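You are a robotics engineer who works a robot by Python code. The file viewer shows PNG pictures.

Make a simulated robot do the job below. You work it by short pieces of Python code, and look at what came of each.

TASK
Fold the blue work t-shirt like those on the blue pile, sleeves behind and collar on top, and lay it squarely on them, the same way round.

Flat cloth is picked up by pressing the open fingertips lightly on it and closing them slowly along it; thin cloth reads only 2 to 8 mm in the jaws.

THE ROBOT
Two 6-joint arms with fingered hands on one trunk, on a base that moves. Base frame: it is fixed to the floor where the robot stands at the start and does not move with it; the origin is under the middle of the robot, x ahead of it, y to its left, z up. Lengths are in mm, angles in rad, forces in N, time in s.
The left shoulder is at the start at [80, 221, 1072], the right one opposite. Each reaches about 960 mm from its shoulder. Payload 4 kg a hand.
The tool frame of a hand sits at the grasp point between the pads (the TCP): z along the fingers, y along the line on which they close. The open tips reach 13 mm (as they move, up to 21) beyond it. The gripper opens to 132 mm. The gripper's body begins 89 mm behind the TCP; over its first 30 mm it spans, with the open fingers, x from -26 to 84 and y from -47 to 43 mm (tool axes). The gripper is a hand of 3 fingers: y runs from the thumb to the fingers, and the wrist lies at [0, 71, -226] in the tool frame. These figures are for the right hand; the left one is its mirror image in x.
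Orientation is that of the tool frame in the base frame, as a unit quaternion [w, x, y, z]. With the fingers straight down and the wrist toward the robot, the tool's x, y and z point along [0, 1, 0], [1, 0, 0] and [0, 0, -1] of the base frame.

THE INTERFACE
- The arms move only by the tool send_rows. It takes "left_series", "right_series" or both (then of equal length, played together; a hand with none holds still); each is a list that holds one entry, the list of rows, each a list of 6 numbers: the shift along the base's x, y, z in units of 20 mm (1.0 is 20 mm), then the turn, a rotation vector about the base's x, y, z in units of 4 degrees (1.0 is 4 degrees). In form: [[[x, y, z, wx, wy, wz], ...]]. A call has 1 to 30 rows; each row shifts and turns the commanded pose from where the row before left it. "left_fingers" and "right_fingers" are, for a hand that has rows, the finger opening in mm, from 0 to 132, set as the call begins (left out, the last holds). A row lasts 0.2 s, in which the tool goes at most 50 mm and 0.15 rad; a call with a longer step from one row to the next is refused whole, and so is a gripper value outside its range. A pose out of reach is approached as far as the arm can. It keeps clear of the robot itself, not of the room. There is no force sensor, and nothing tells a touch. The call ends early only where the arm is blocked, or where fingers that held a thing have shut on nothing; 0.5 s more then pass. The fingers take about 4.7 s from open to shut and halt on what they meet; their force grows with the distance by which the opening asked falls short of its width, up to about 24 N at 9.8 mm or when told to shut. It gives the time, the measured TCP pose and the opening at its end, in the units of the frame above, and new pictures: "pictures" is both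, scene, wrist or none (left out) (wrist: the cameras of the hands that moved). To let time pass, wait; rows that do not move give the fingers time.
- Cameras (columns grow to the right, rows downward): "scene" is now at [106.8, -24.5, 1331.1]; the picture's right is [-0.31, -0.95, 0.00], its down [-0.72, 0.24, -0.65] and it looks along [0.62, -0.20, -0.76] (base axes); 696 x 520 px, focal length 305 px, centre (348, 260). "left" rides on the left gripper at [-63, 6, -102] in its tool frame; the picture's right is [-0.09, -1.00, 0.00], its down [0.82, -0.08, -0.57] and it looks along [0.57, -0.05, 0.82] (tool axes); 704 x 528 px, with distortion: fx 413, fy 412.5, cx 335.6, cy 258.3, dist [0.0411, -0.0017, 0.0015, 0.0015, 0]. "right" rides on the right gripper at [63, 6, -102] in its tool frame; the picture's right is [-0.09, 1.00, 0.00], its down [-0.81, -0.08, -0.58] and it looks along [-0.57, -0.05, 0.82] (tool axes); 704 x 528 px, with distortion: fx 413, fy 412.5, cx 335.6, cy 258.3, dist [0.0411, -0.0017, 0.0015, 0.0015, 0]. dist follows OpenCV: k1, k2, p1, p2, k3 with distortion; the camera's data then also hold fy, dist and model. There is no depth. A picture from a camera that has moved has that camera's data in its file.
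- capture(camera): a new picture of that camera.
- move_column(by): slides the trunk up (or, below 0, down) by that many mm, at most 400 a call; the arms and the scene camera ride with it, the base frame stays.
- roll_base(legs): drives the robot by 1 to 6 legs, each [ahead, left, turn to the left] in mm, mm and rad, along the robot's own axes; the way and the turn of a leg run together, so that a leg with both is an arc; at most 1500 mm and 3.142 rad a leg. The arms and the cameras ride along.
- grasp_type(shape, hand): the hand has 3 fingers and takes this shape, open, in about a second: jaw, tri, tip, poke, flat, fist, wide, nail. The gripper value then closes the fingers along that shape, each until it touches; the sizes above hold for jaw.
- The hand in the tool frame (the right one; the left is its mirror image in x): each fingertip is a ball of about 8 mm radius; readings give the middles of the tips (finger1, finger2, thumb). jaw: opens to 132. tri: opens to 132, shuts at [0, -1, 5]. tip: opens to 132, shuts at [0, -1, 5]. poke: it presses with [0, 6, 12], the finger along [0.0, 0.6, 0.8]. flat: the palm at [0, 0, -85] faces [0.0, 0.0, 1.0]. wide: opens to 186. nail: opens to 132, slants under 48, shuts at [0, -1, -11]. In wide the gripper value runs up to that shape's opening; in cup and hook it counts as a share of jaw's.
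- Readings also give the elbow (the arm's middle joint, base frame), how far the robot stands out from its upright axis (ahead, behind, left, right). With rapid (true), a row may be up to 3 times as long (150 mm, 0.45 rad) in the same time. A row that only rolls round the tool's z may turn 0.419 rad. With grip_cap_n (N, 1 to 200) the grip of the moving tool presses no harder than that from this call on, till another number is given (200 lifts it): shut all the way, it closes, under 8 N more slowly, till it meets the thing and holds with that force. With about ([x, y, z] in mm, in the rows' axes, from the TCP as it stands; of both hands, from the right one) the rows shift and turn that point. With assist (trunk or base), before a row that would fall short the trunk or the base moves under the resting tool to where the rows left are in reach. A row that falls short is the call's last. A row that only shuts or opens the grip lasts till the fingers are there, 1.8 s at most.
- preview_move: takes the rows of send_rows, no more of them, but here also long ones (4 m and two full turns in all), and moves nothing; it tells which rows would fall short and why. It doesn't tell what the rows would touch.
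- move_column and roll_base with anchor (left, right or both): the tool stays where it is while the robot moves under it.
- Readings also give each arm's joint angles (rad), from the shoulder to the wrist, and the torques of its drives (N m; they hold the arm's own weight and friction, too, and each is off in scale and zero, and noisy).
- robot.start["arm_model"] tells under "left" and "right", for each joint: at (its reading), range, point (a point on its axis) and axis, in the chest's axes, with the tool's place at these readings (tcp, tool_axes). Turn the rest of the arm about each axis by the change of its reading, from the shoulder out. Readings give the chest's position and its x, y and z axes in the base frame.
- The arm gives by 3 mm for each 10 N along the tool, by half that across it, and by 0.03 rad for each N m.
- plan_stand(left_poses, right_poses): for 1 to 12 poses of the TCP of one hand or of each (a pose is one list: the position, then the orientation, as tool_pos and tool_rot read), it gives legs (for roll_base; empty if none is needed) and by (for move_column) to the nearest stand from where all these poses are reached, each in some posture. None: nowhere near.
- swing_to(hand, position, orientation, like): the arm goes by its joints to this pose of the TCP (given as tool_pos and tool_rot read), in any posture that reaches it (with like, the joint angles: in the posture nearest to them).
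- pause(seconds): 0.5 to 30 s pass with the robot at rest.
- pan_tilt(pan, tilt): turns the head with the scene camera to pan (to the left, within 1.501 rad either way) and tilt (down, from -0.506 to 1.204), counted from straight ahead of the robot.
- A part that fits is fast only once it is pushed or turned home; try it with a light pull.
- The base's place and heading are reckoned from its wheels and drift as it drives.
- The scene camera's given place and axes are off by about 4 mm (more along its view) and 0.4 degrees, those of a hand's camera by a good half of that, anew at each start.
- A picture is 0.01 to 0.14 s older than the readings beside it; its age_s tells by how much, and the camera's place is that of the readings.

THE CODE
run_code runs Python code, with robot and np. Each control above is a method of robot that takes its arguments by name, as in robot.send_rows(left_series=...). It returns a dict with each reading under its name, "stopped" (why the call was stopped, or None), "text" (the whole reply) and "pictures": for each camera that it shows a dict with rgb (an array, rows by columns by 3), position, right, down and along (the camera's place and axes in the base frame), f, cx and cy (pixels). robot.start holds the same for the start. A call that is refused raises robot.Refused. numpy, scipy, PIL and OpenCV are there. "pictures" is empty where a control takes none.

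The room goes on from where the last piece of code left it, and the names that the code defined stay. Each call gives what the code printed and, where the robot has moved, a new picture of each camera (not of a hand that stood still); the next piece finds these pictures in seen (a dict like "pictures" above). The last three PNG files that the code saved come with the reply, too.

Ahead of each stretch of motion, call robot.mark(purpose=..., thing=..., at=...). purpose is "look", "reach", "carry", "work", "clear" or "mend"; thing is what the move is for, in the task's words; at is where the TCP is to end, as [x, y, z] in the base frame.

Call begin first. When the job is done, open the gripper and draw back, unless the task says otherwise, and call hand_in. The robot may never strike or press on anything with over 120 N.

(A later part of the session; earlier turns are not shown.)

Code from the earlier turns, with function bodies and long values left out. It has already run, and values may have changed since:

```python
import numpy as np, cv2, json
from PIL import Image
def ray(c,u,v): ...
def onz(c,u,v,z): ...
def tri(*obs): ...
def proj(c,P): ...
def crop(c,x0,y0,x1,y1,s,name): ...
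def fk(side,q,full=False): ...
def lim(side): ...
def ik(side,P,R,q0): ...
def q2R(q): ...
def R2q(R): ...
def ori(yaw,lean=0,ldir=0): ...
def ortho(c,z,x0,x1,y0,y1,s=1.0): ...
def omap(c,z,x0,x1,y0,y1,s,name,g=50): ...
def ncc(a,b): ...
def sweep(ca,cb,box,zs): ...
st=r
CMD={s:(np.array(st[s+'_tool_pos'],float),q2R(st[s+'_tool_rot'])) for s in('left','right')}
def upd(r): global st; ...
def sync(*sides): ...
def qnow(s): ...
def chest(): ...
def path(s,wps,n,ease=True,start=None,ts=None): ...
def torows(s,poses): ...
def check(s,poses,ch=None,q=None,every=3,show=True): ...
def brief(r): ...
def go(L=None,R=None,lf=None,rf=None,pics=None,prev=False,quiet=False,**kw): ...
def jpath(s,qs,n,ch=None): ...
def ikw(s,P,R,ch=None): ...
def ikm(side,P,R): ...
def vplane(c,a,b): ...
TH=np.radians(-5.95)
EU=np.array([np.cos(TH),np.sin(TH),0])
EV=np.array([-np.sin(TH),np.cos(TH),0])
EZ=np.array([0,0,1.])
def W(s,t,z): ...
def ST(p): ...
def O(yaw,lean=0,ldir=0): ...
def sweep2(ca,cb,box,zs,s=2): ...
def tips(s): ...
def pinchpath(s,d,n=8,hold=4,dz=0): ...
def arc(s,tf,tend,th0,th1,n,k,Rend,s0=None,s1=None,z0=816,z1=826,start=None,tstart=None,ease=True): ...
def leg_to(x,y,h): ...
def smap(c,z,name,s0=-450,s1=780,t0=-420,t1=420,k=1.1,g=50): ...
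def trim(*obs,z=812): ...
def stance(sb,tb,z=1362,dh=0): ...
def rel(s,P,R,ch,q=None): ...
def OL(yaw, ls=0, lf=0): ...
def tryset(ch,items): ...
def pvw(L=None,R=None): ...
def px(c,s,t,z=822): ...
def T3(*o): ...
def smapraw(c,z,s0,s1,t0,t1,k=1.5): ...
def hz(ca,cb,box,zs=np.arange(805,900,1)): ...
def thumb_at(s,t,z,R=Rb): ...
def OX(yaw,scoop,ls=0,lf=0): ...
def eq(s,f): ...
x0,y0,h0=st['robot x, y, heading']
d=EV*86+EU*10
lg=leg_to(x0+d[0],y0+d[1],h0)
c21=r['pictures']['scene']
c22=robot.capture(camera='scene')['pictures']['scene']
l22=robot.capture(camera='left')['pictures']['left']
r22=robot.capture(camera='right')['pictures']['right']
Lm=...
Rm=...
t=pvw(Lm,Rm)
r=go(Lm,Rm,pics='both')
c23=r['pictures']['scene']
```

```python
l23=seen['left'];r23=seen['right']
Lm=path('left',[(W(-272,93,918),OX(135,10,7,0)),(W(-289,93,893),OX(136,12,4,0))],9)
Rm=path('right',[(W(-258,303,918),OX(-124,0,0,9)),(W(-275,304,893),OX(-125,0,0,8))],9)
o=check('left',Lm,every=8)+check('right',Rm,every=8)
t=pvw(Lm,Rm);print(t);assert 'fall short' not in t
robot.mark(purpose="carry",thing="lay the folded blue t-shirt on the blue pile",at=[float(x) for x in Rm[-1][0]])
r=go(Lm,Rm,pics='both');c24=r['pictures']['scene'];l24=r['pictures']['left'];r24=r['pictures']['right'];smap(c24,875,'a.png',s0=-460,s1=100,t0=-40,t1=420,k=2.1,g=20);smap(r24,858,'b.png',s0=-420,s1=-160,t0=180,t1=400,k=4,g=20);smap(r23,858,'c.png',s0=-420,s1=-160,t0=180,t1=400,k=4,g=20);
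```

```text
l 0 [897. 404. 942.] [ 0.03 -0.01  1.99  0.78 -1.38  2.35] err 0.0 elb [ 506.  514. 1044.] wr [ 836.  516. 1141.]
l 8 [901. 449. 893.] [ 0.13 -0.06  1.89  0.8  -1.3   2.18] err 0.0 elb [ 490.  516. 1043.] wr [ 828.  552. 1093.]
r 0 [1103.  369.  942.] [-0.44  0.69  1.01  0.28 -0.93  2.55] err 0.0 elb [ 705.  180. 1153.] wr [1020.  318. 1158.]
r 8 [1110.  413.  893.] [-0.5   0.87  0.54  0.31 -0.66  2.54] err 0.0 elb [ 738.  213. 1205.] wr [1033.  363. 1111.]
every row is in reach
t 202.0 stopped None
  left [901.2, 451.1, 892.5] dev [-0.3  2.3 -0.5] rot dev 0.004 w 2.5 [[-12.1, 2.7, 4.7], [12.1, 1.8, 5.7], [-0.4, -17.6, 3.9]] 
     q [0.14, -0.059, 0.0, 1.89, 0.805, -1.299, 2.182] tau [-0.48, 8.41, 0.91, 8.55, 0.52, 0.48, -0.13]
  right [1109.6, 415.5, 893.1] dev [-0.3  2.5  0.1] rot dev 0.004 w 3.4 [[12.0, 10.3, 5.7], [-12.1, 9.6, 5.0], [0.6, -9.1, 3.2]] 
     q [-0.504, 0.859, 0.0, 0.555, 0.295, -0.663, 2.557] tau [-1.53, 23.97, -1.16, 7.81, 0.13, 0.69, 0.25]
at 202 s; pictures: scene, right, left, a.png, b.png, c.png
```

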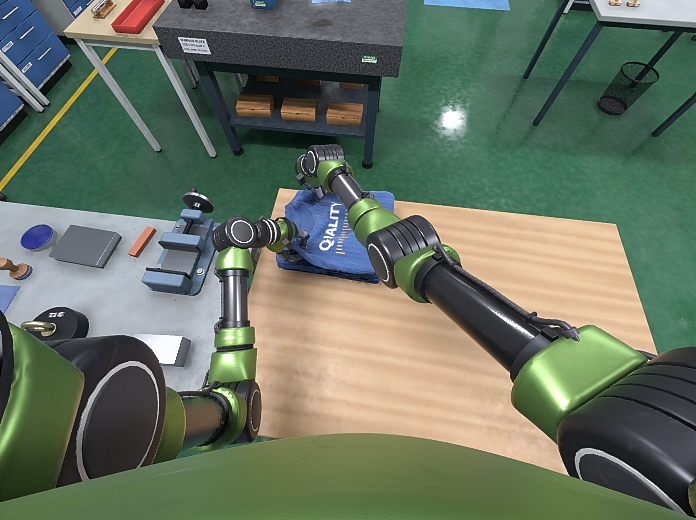

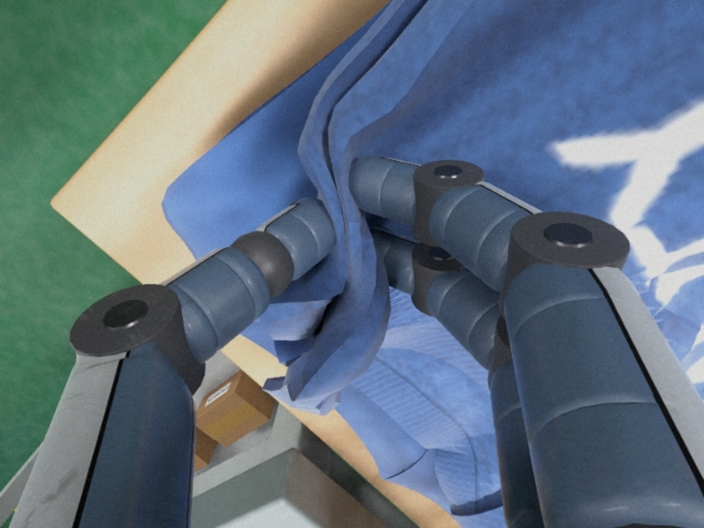

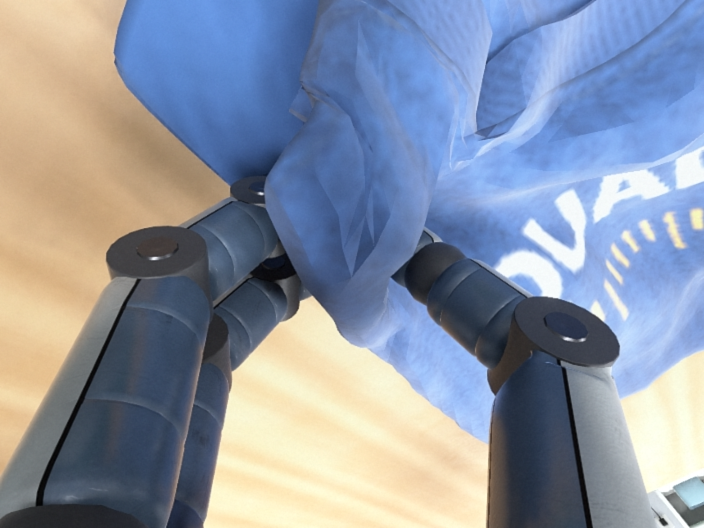

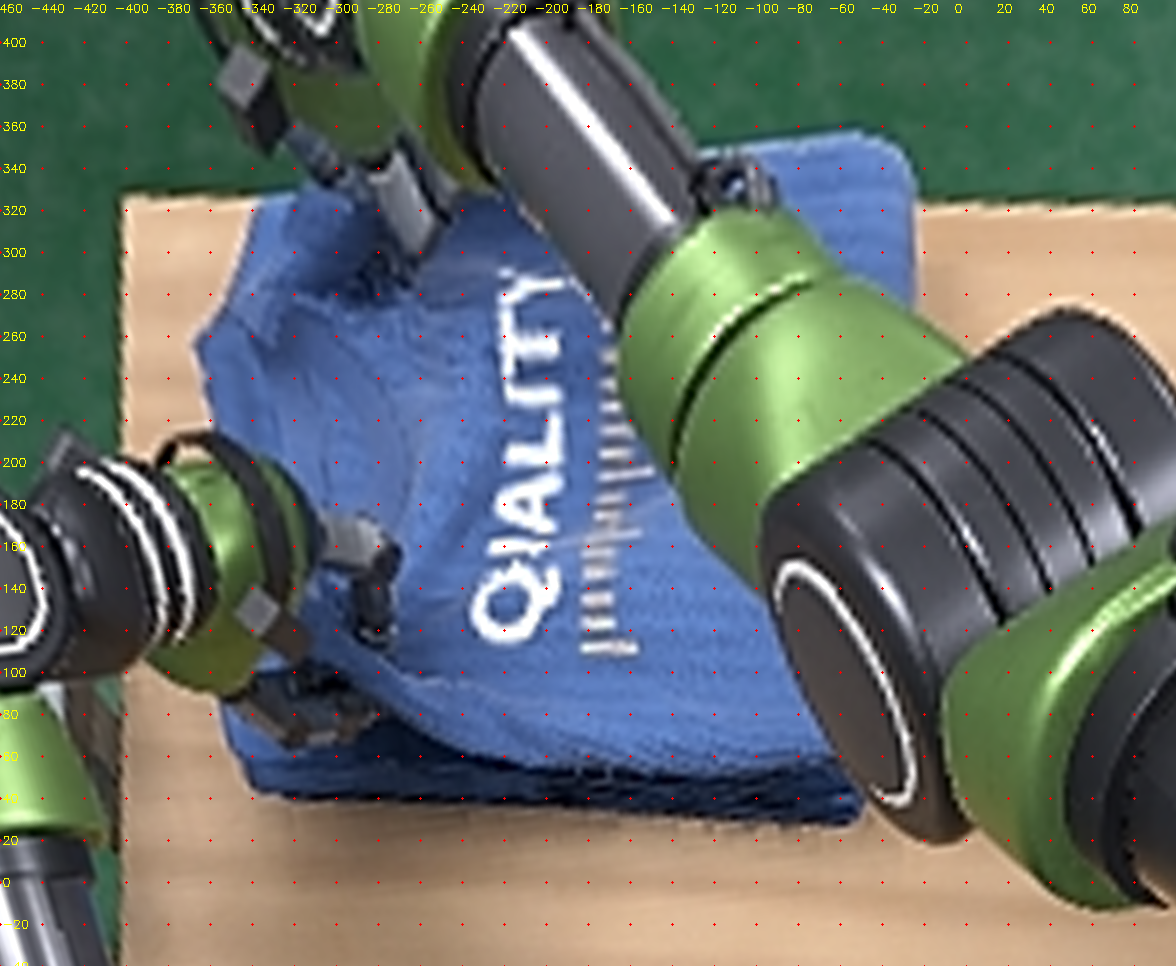

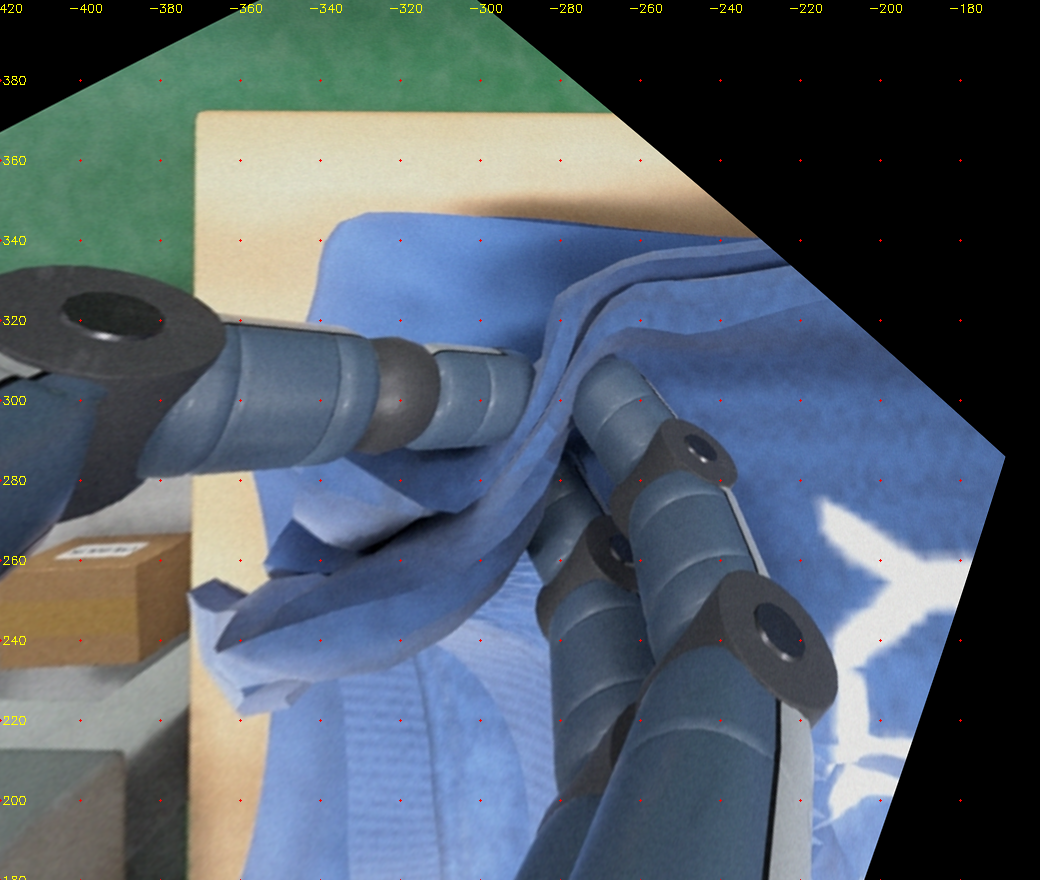

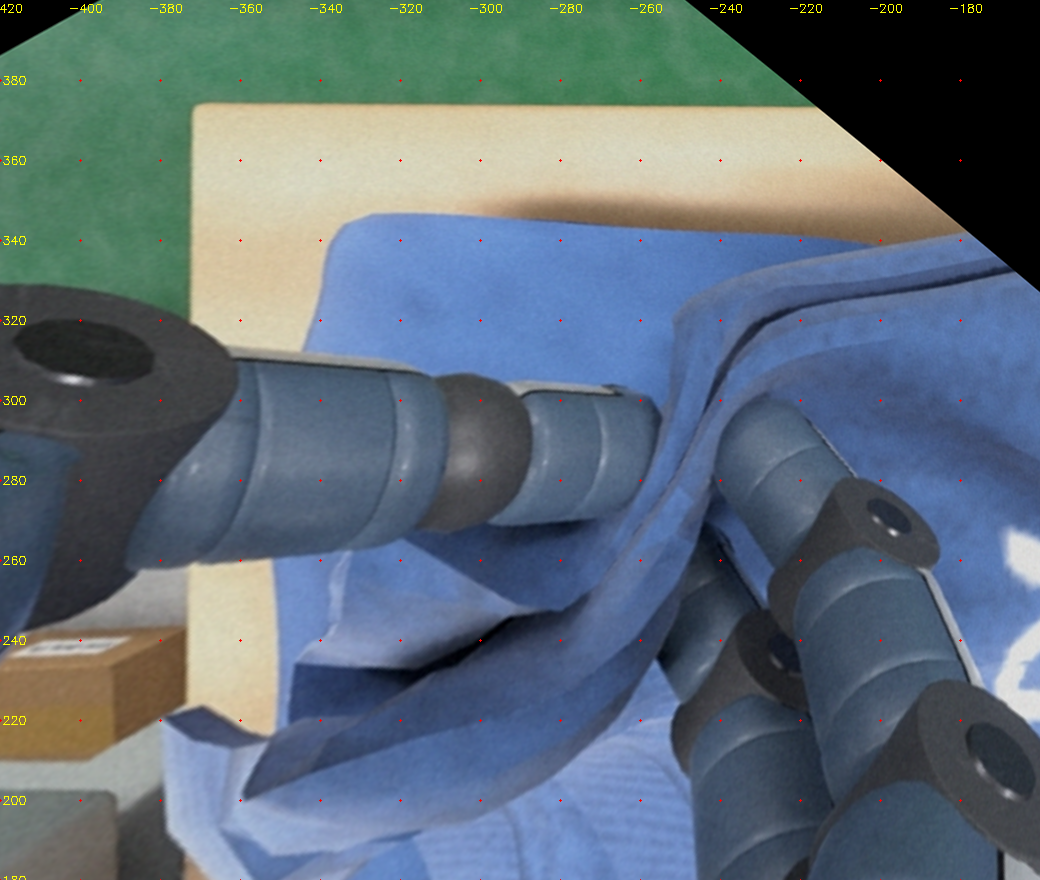

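```python
def outw(yaw,d): a=np.radians(yaw)+TH;return np.array([np.cos(a),np.sin(a),0])*d
Lo=[CMD['left']]+path('left',[(CMD['left'][0]+outw(140,21)+EZ*0,OX(137,4,0,0))],8,ease=False)
Ro=[CMD['right']]+path('right',[(CMD['right'][0]+outw(52,21)+EZ*1,O(-127,14,45))],8,ease=False)
Lo+=[Lo[-1]];Ro+=[Ro[-1]]
o=check('left',Lo,every=9)+check('right',Ro,every=9)
t=pvw(Lo,Ro);print(t);assert 'fall short' not in t
robot.mark(purpose="clear",thing="folded blue t-shirt on the pile",at=[float(x) for x in Ro[-1][0]])
r=go(Lo,Ro,lf=48,rf=48,pics='both');c25=r['pictures']['scene'];l25=r['pictures']['left'];r25=r['pictures']['right'];smap(c25,878,'a.png',s0=-460,s1=100,t0=-40,t1=420,k=2.1,g=20)
print([ST(p) for p in tips('left')],[ST(p) for p in tips('right')])
```

```text
l 0 [901. 449. 893.] [ 0.13 -0.06  1.89  0.8  -1.3   2.18] err 0.0 elb [ 490.  516. 1043.] wr [ 828.  552. 1093.]
l 9 [887. 464. 893.] [ 0.07 -0.05  1.94  0.58 -1.38  2.29] err 0.0 elb [ 494.  515. 1043.] wr [ 830.  529. 1113.]
r 0 [1110.  413.  893.] [-0.5   0.87  0.54  0.31 -0.66  2.54] err 0.0 elb [ 738.  213. 1206.] wr [1033.  363. 1111.]
r 9 [1124.  428.  894.] [-0.47  0.85  0.51  0.58 -0.53  2.37] err 0.0 elb [ 739.  204. 1202.] wr [1036.  343. 1096.]
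every row is in reach
t 209.0 stopped None
  left [887.5, 466.5, 892.7] dev [ 0.6  2.6 -0.3] rot dev 0.003 w 48.4 [[-11.9, 33.3, 5.2], [12.2, 31.8, 5.0], [0.0, -34.5, 3.6]] 
     q [0.079, -0.047, 0.0, 1.937, 0.592, -1.386, 2.278] tau [-0.52, 8.89, 0.94, 8.3, 0.47, 0.42, -0.13]
  right [1123.3, 430.3, 894.1] dev [-1.1  2.2  0.1] rot dev 0.009 w 48.2 [[12.2, 32.1, 5.7], [-12.7, 32.5, 5.5], [-0.4, -33.8, 4.2]] 
     q [-0.476, 0.845, 0.0, 0.541, 0.543, -0.543, 2.414] tau [-0.96, 22.87, -1.33, 7.66, -0.03, 0.51, 0.18]
[array([-336.3,   61.4,  885.1]), array([-317.7,   46. ,  885.4]), array([-281.4,  102.6,  891.6])] [array([-262.2,  307.5,  881.5]), array([-277. ,  287.4,  880.7]), array([-320.8,  335.8,  897.9])]
at 209 s; pictures: scene, right, left, a.png
```

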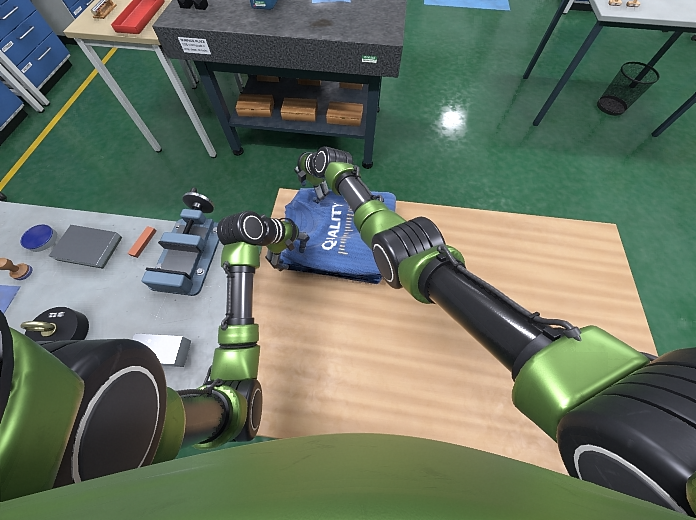

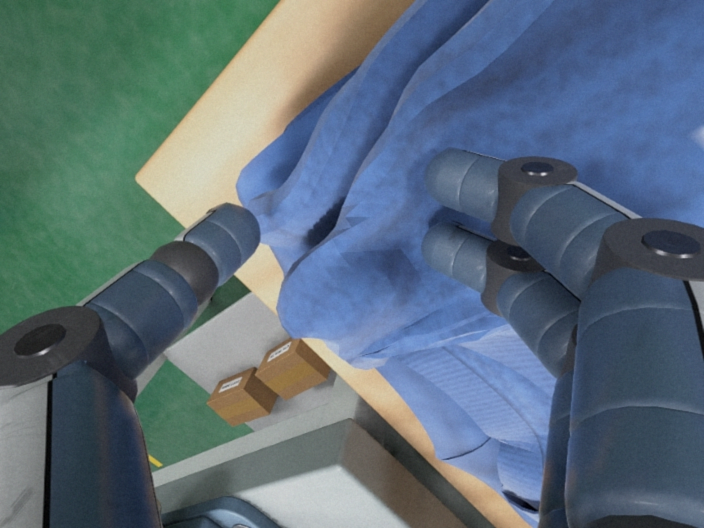

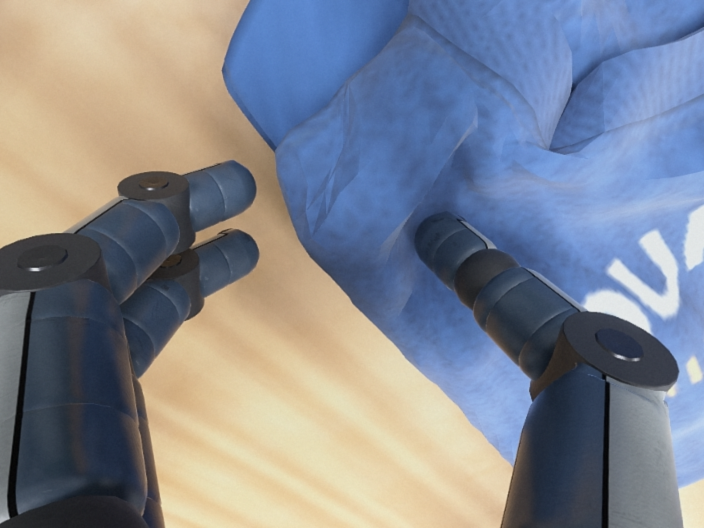

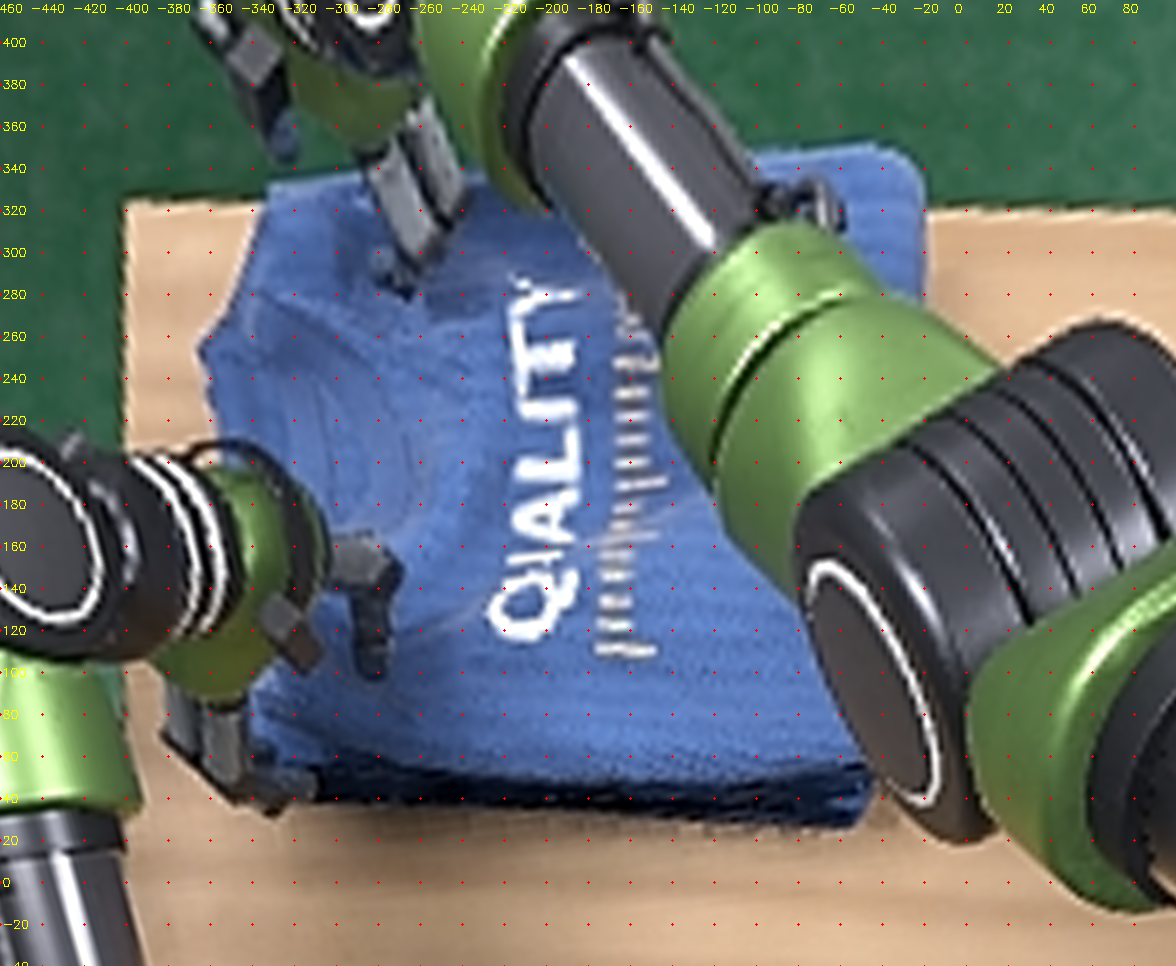

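```python
thL=np.array([0,-34.5,3.6]);fR=np.array([0,32.3,5.6])
def at(off,s,t,z,R): return (W(s,t,z)-R@off,R)
Ra=O(137,7,137);Rb=O(-127,18,45)
Lo=path('left',[at(thL,-283,101,884,Ra),at(thL,-304,81,884,Ra)],7)
Ro=path('right',[at(fR,-272,300,880.5,Rb),at(fR,-289,320,882,Rb)],7)
Lo+=path('left',[at(thL,-308,77,915,O(136,4,137)),(W(-305,85,1010),O(130))],8,start=Lo[-1])
Ro+=path('right',[at(fR,-291,323,915,Rb),(W(-270,295,1010),O(-122,8,45))],8,start=Ro[-1])
o=check('left',Lo,every=7)+check('right',Ro,every=3)
t=pvw(Lo,Ro);print(t);assert 'fall short' not in t
robot.mark(purpose="work",thing="smooth the shoulders of the folded blue t-shirt and lift off",at=[float(x) for x in Ro[-1][0]])
r=go(Lo,Ro,pics='both');c26=r['pictures']['scene'];l26=r['pictures']['left'];r26=r['pictures']['right'];smap(c26,880,'a.png',s0=-460,s1=100,t0=-40,t1=420,k=2.1,g=20);
```

```text
l 0 [887. 464. 893.] [ 0.06 -0.04  1.93  0.56 -1.4   2.3 ] err 0.0 elb [ 498.  515. 1043.] wr [ 834.  524. 1115.]
l 7 [867. 493. 902.] [ 0.07 -0.02  1.96  0.45 -1.55  2.33] err 0.0 elb [ 505.  516. 1044.] wr [ 837.  528. 1133.]
l 14 [ 895.  466. 1010.] [ 0.05  0.14  2.1   0.59 -1.78  2.4 ] err 0.0 elb [ 564.  517. 1053.] wr [ 856.  524. 1236.]
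r 0 [1124.  429.  894.] [-0.47  0.83  0.55  0.59 -0.53  2.37] err 0.0 elb [ 735.  202. 1195.] wr [1033.  342. 1094.]
r 3 [1128.  435.  896.] [-0.47  0.82  0.57  0.65 -0.49  2.31] err 0.0 elb [ 731.  201. 1190.] wr [1029.  342. 1089.]
r 6 [1147.  447.  897.] [-0.48  1.    0.21  0.93 -0.36  2.01] err 6.8 elb [ 764.  218. 1248.] wr [1040.  351. 1092.]
r 7 [1149.  448.  908.] [-0.48  1.02  0.21  0.89 -0.37  2.04] err 4.1 elb [ 766.  219. 1254.] wr [1045.  353. 1102.]
r 9 [1149.  448.  941.] [-0.48  0.94  0.48  0.6  -0.53  2.36] err 0.0 elb [ 754.  213. 1228.] wr [1053.  356. 1137.]
r 12 [1122.  426.  992.] [-0.46  0.83  0.88  0.41 -0.91  2.56] err 0.0 elb [ 734.  200. 1193.] wr [1046.  346. 1202.]
r 14 [1100.  409. 1010.] [-0.46  0.77  1.05  0.38 -1.07  2.6 ] err 0.0 elb [ 723.  193. 1176.] wr [1033.  334. 1224.]
right hand would fall short: row 7 (row 7: the arm is stretched; short by 8.0 mm and 0.0 rad; another posture of the arm reaches the last pose; with assist the robot looks for a place from which the rows are in reach)
Traceback (most recent call last):
  File "code78", line 10, in <module>
    t=pvw(Lo,Ro);print(t);assert 'fall short' not in t
                                 ^^^^^^^^^^^^^^^^^^^^^
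AssertionError
at 209 s; pictures: scene
```

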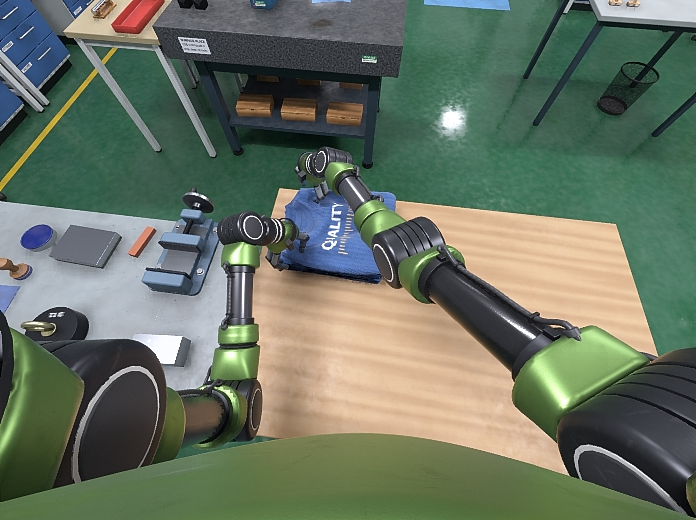

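```python
Ro=path('right',[at(fR,-272,300,880.5,O(-126,19,42)),at(fR,-286,316,882,O(-124,27,38))],7)
Ro+=path('right',[at(fR,-287,317,915,O(-124,22,38)),(W(-270,295,1010),O(-122,8,45))],8,start=Ro[-1])
o=check('right',Ro,every=3)
t=pvw(Lo,Ro);print(t);assert 'fall short' not in t
robot.mark(purpose="work",thing="smooth the shoulders of the folded blue t-shirt and lift off",at=[float(x) for x in Ro[-1][0]])
r=go(Lo,Ro,pics='both');c26=r['pictures']['scene'];l26=r['pictures']['left'];r26=r['pictures']['right'];smap(c26,880,'a.png',s0=-460,s1=100,t0=-40,t1=420,k=2.1,g=20);
```

```text
r 0 [1124.  429.  894.] [-0.47  0.83  0.56  0.59 -0.53  2.36] err 0.0 elb [ 734.  202. 1193.] wr [1032.  342. 1094.]
r 3 [1126.  436.  898.] [-0.48  0.74  0.69  0.68 -0.48  2.25] err 0.0 elb [ 714.  195. 1168.] wr [1015.  338. 1082.]
r 6 [1139.  444.  901.] [-0.48  0.75  0.64  0.89 -0.39  2.  ] err 0.0 elb [ 716.  196. 1171.] wr [1013.  340. 1071.]
r 9 [1140.  445.  943.] [-0.48  0.81  0.71  0.56 -0.58  2.36] err 0.0 elb [ 728.  203. 1187.] wr [1033.  351. 1131.]
r 12 [1118.  425.  992.] [-0.47  0.79  0.93  0.4  -0.92  2.55] err 0.0 elb [ 727.  198. 1184.] wr [1038.  344. 1200.]
r 14 [1100.  409. 1010.] [-0.46  0.77  1.05  0.38 -1.07  2.6 ] err 0.0 elb [ 723.  193. 1176.] wr [1033.  334. 1224.]
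every row is in reach
t 213.1 stopped None
  left [895.1, 467.5, 1009.6] dev [-0.1  2.  -0.4] rot dev 0.003 w 49.0 [[-11.9, 33.3, 5.2], [12.2, 31.8, 5.0], [-0.5, -33.3, 3.8]] 
     q [0.061, 0.138, 0.0, 2.107, 0.59, -1.777, 2.398] tau [-0.56, 10.95, 0.99, 7.28, 0.4, 0.47, -0.13]
  right [1099.9, 411.4, 1010.4] dev [-0.5  2.4  0.4] rot dev 0.007 w 48.2 [[12.2, 32.1, 5.7], [-12.7, 32.5, 5.5], [-0.4, -33.8, 4.2]] 
     q [-0.464, 0.768, 0.0, 1.061, 0.361, -1.073, 2.613] tau [-0.82, 22.69, -0.98, 6.76, 0.19, 0.65, 0.04]
at 213 s; pictures: scene, right, left, a.png
```

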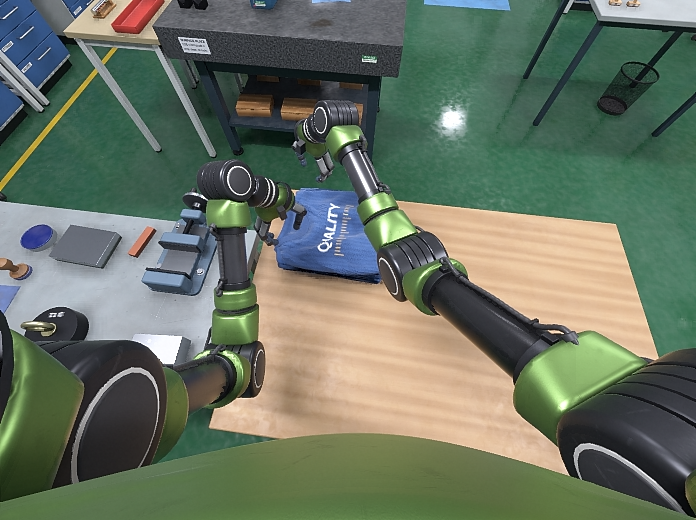

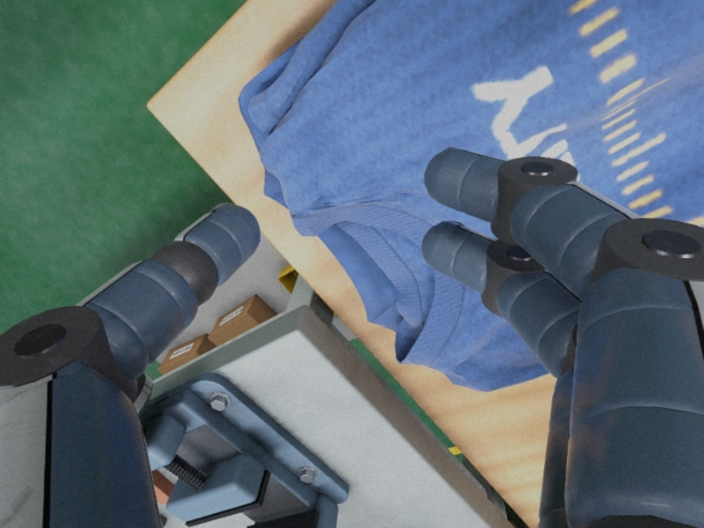

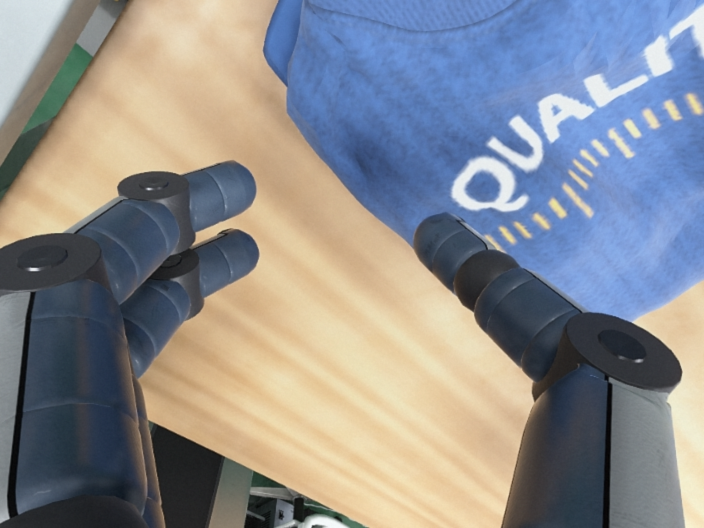

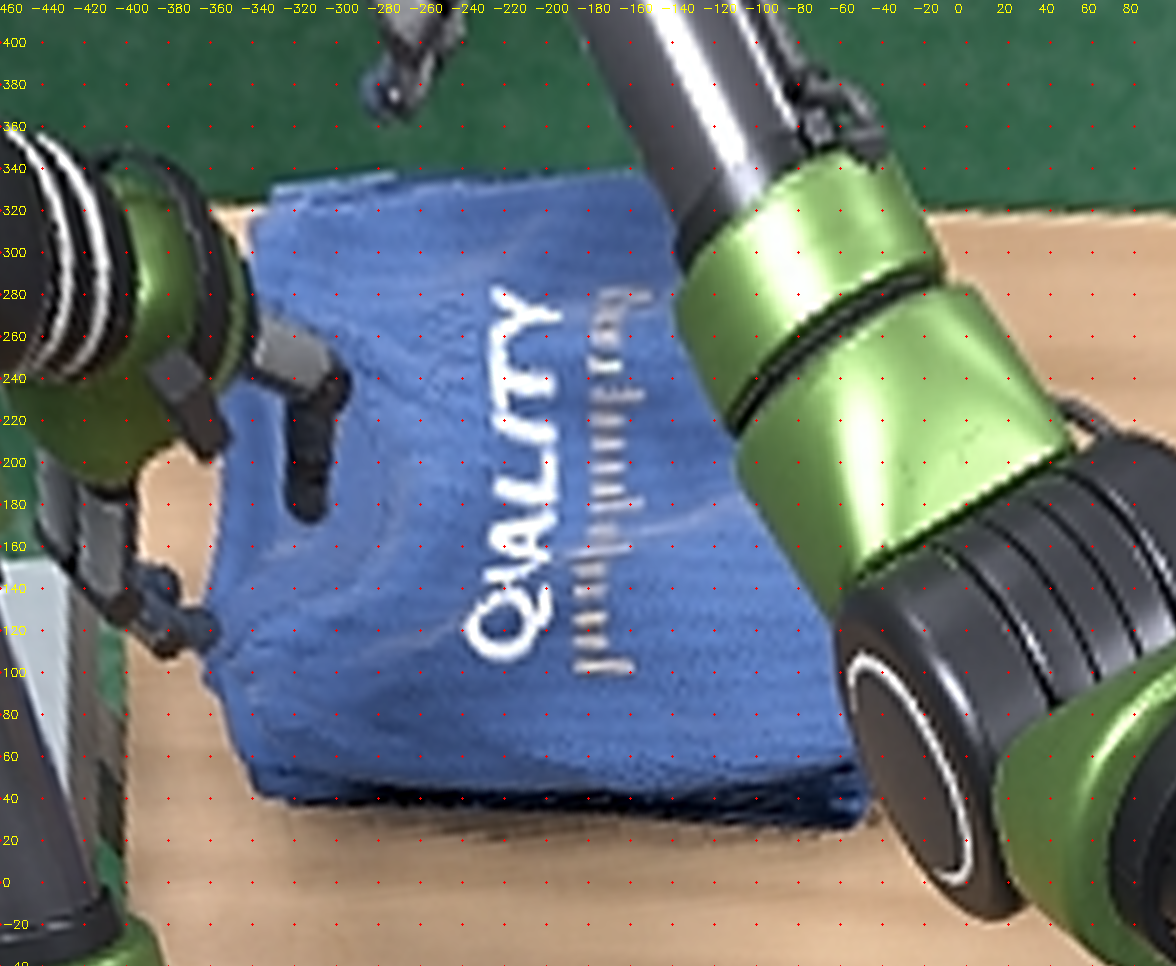

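```python
Lm=path('left',[(W(-330,-10,1005),O(132)),(W(-345,-70,985),O(135))],12)
Rm=path('right',[(W(-80,250,1025),O(-135,4,45)),(W(110,170,1000),O(-150))],12)
o=check('left',Lm,every=11)+check('right',Rm,every=11)
t=pvw(Lm,Rm);print(t);assert 'fall short' not in t
robot.mark(purpose="clear",thing="blue pile with the folded t-shirt",at=[float(x) for x in Rm[-1][0]])
r=go(Lm,Rm,pics='both');c27=r['pictures']['scene'];l27=r['pictures']['left'];r27=r['pictures']['right'];smap(c27,882,'a.png',s0=-460,s1=100,t0=-40,t1=420,k=2.1,g=20);crop(c27,255,170,425,300,7,'b.png')
```

```text
l 0 [ 888.  468. 1010.] [ 0.06  0.12  2.12  0.59 -1.78  2.4 ] err 0.0 elb [ 557.  517. 1052.] wr [ 848.  527. 1236.]
l 11 [745. 521. 985.] [ 0.29 -0.28  2.46  0.65 -1.79  2.26] err 0.0 elb [ 408.  496. 1049.] wr [ 701.  576. 1211.]
r 0 [1095.  391. 1013.] [-0.44  0.73  1.13  0.37 -1.11  2.62] err 0.0 elb [ 717.  183. 1166.] wr [1028.  318. 1227.]
r 11 [ 937.   44. 1000.] [ 0.11  0.21  1.98  0.35 -1.56  2.69] err 0.0 elb [ 573.   57. 1060.] wr [ 872.   15. 1226.]
every row is in reach
t 216.2 stopped None
  left [745.5, 522.3, 985.0] dev [0.4 0.9 0. ] rot dev 0.008 w 49.0 [[-11.9, 33.3, 5.2], [12.2, 31.8, 5.0], [-0.5, -33.3, 3.8]] 
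     q [0.307, -0.284, 0.0, 2.456, 0.654, -1.789, 2.251] tau [-1.02, 4.07, 0.85, 7.64, 0.38, 0.32, -0.08]
  right [936.2, 45.3, 1000.1] dev [-0.5  1.3  0.1] rot dev 0.003 w 48.2 [[12.2, 32.1, 5.7], [-12.7, 32.5, 5.5], [-0.4, -33.8, 4.2]] 
     q [0.105, 0.206, 0.0, 1.983, 0.342, -1.567, 2.7] tau [-1.26, 12.65, -1.41, 6.55, 0.02, 0.37, 0.25]
at 216 s; pictures: scene, right, left, a.png, b.png
```

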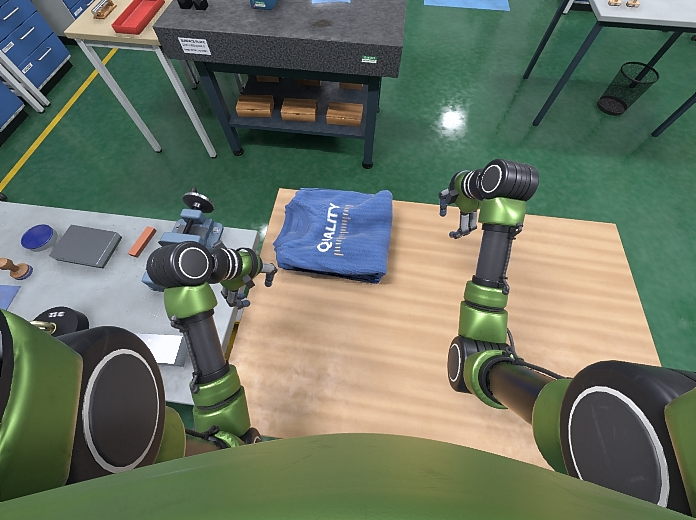

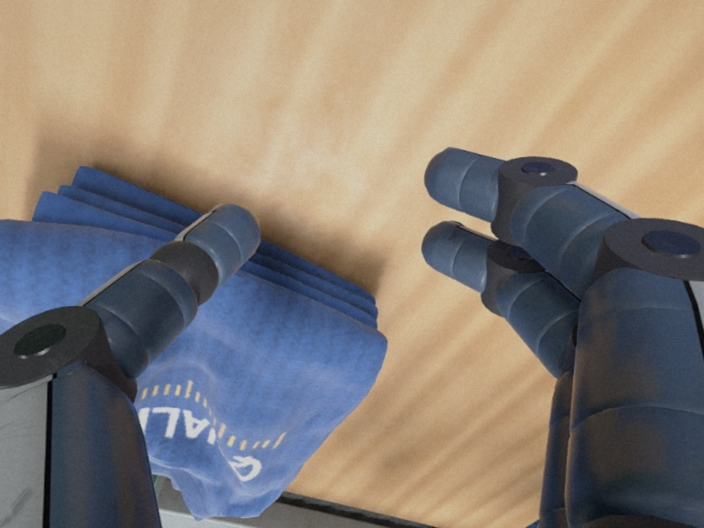

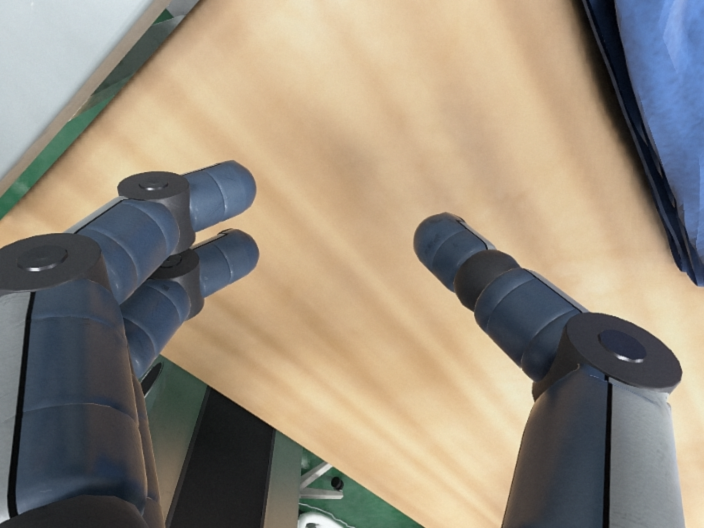

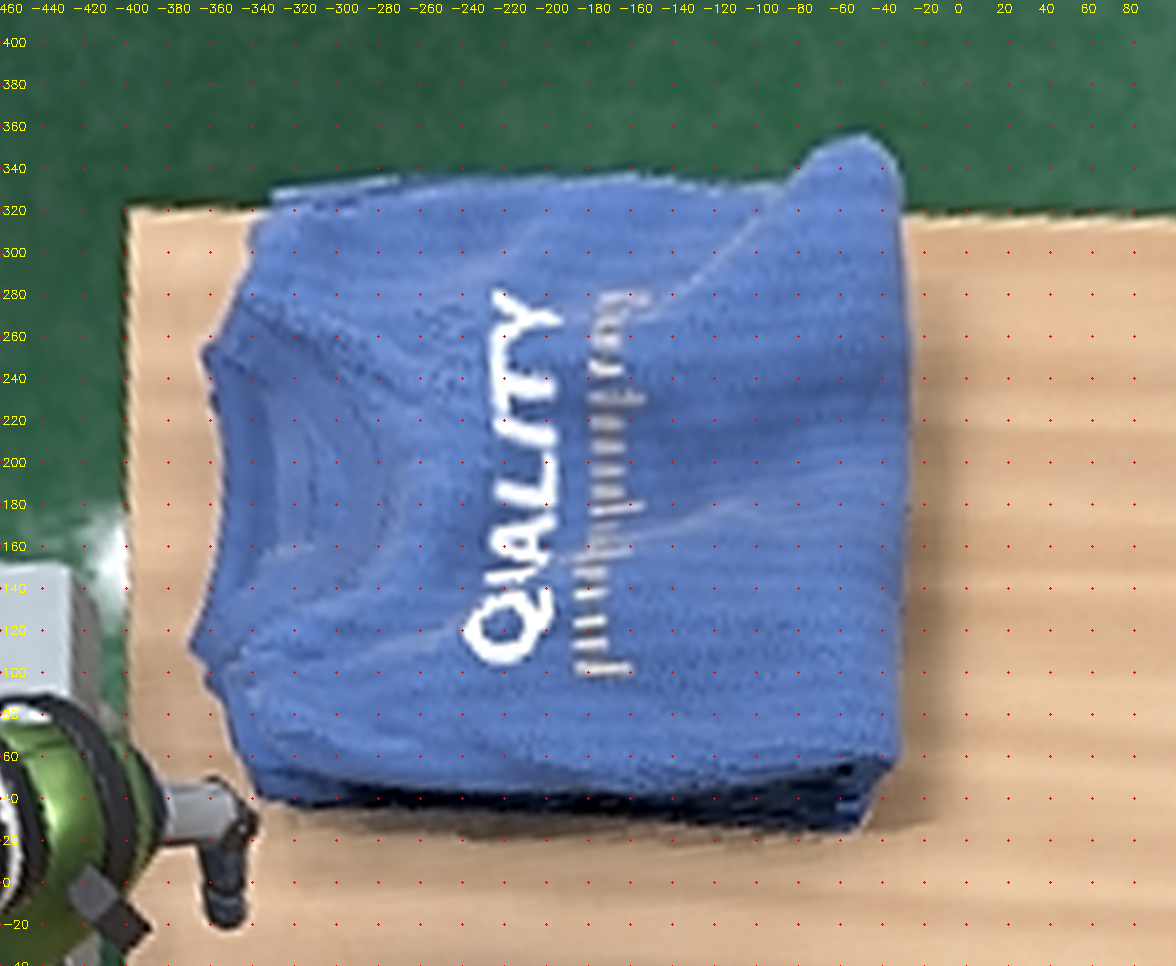

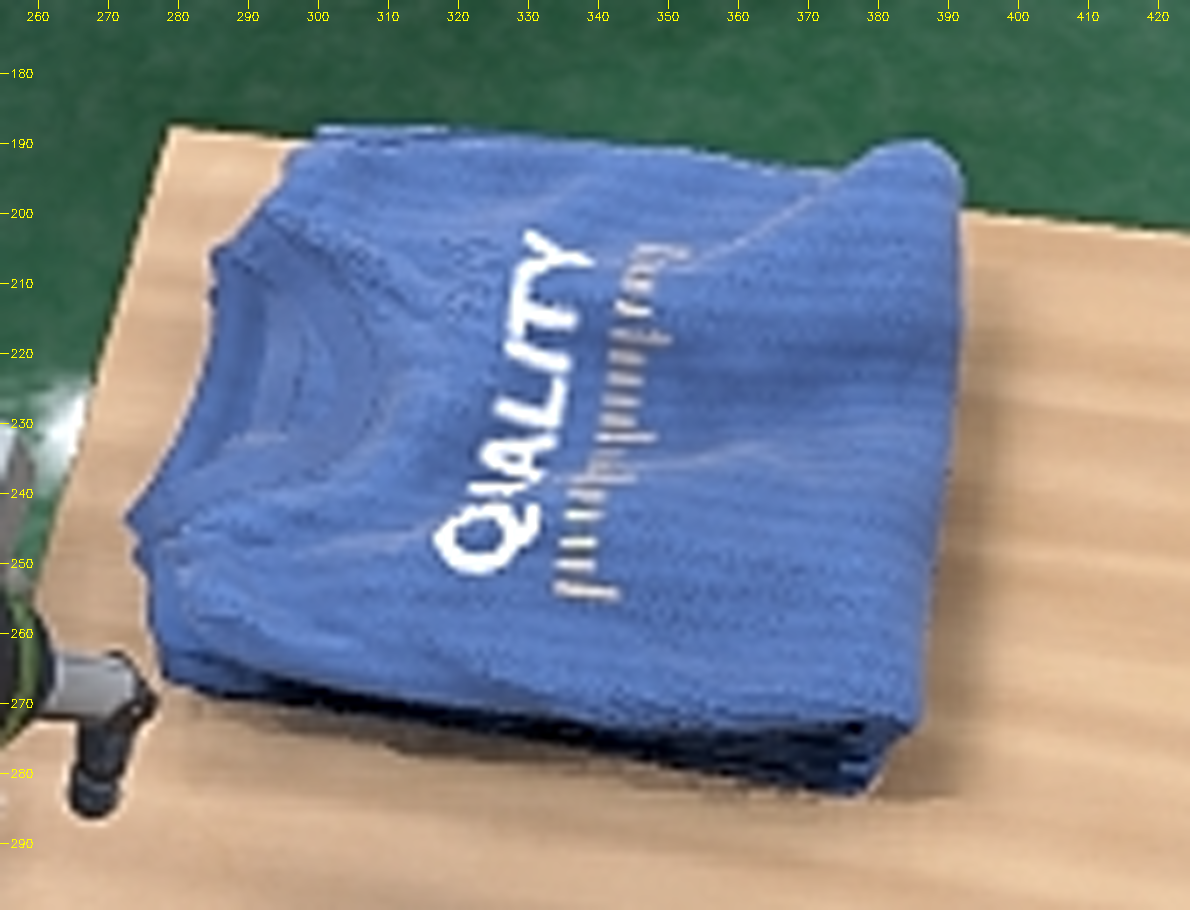

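```python
from PIL import Image
caps={}
for c in ('scene','left','right'):
    r=robot.capture(camera=c)
    caps[c]=r['pictures'][c] if 'pictures' in r else r
    Image.fromarray(caps[c]['rgb']).resize((caps[c]['rgb'].shape[1]*2,caps[c]['rgb'].shape[0]*2),Image.LANCZOS).save(f'/tmp/now_{c}.png')
print(r['text'][:3000])
```

```text
taken
at 216 s; pictures: now_scene.png, now_left.png, now_right.png
```

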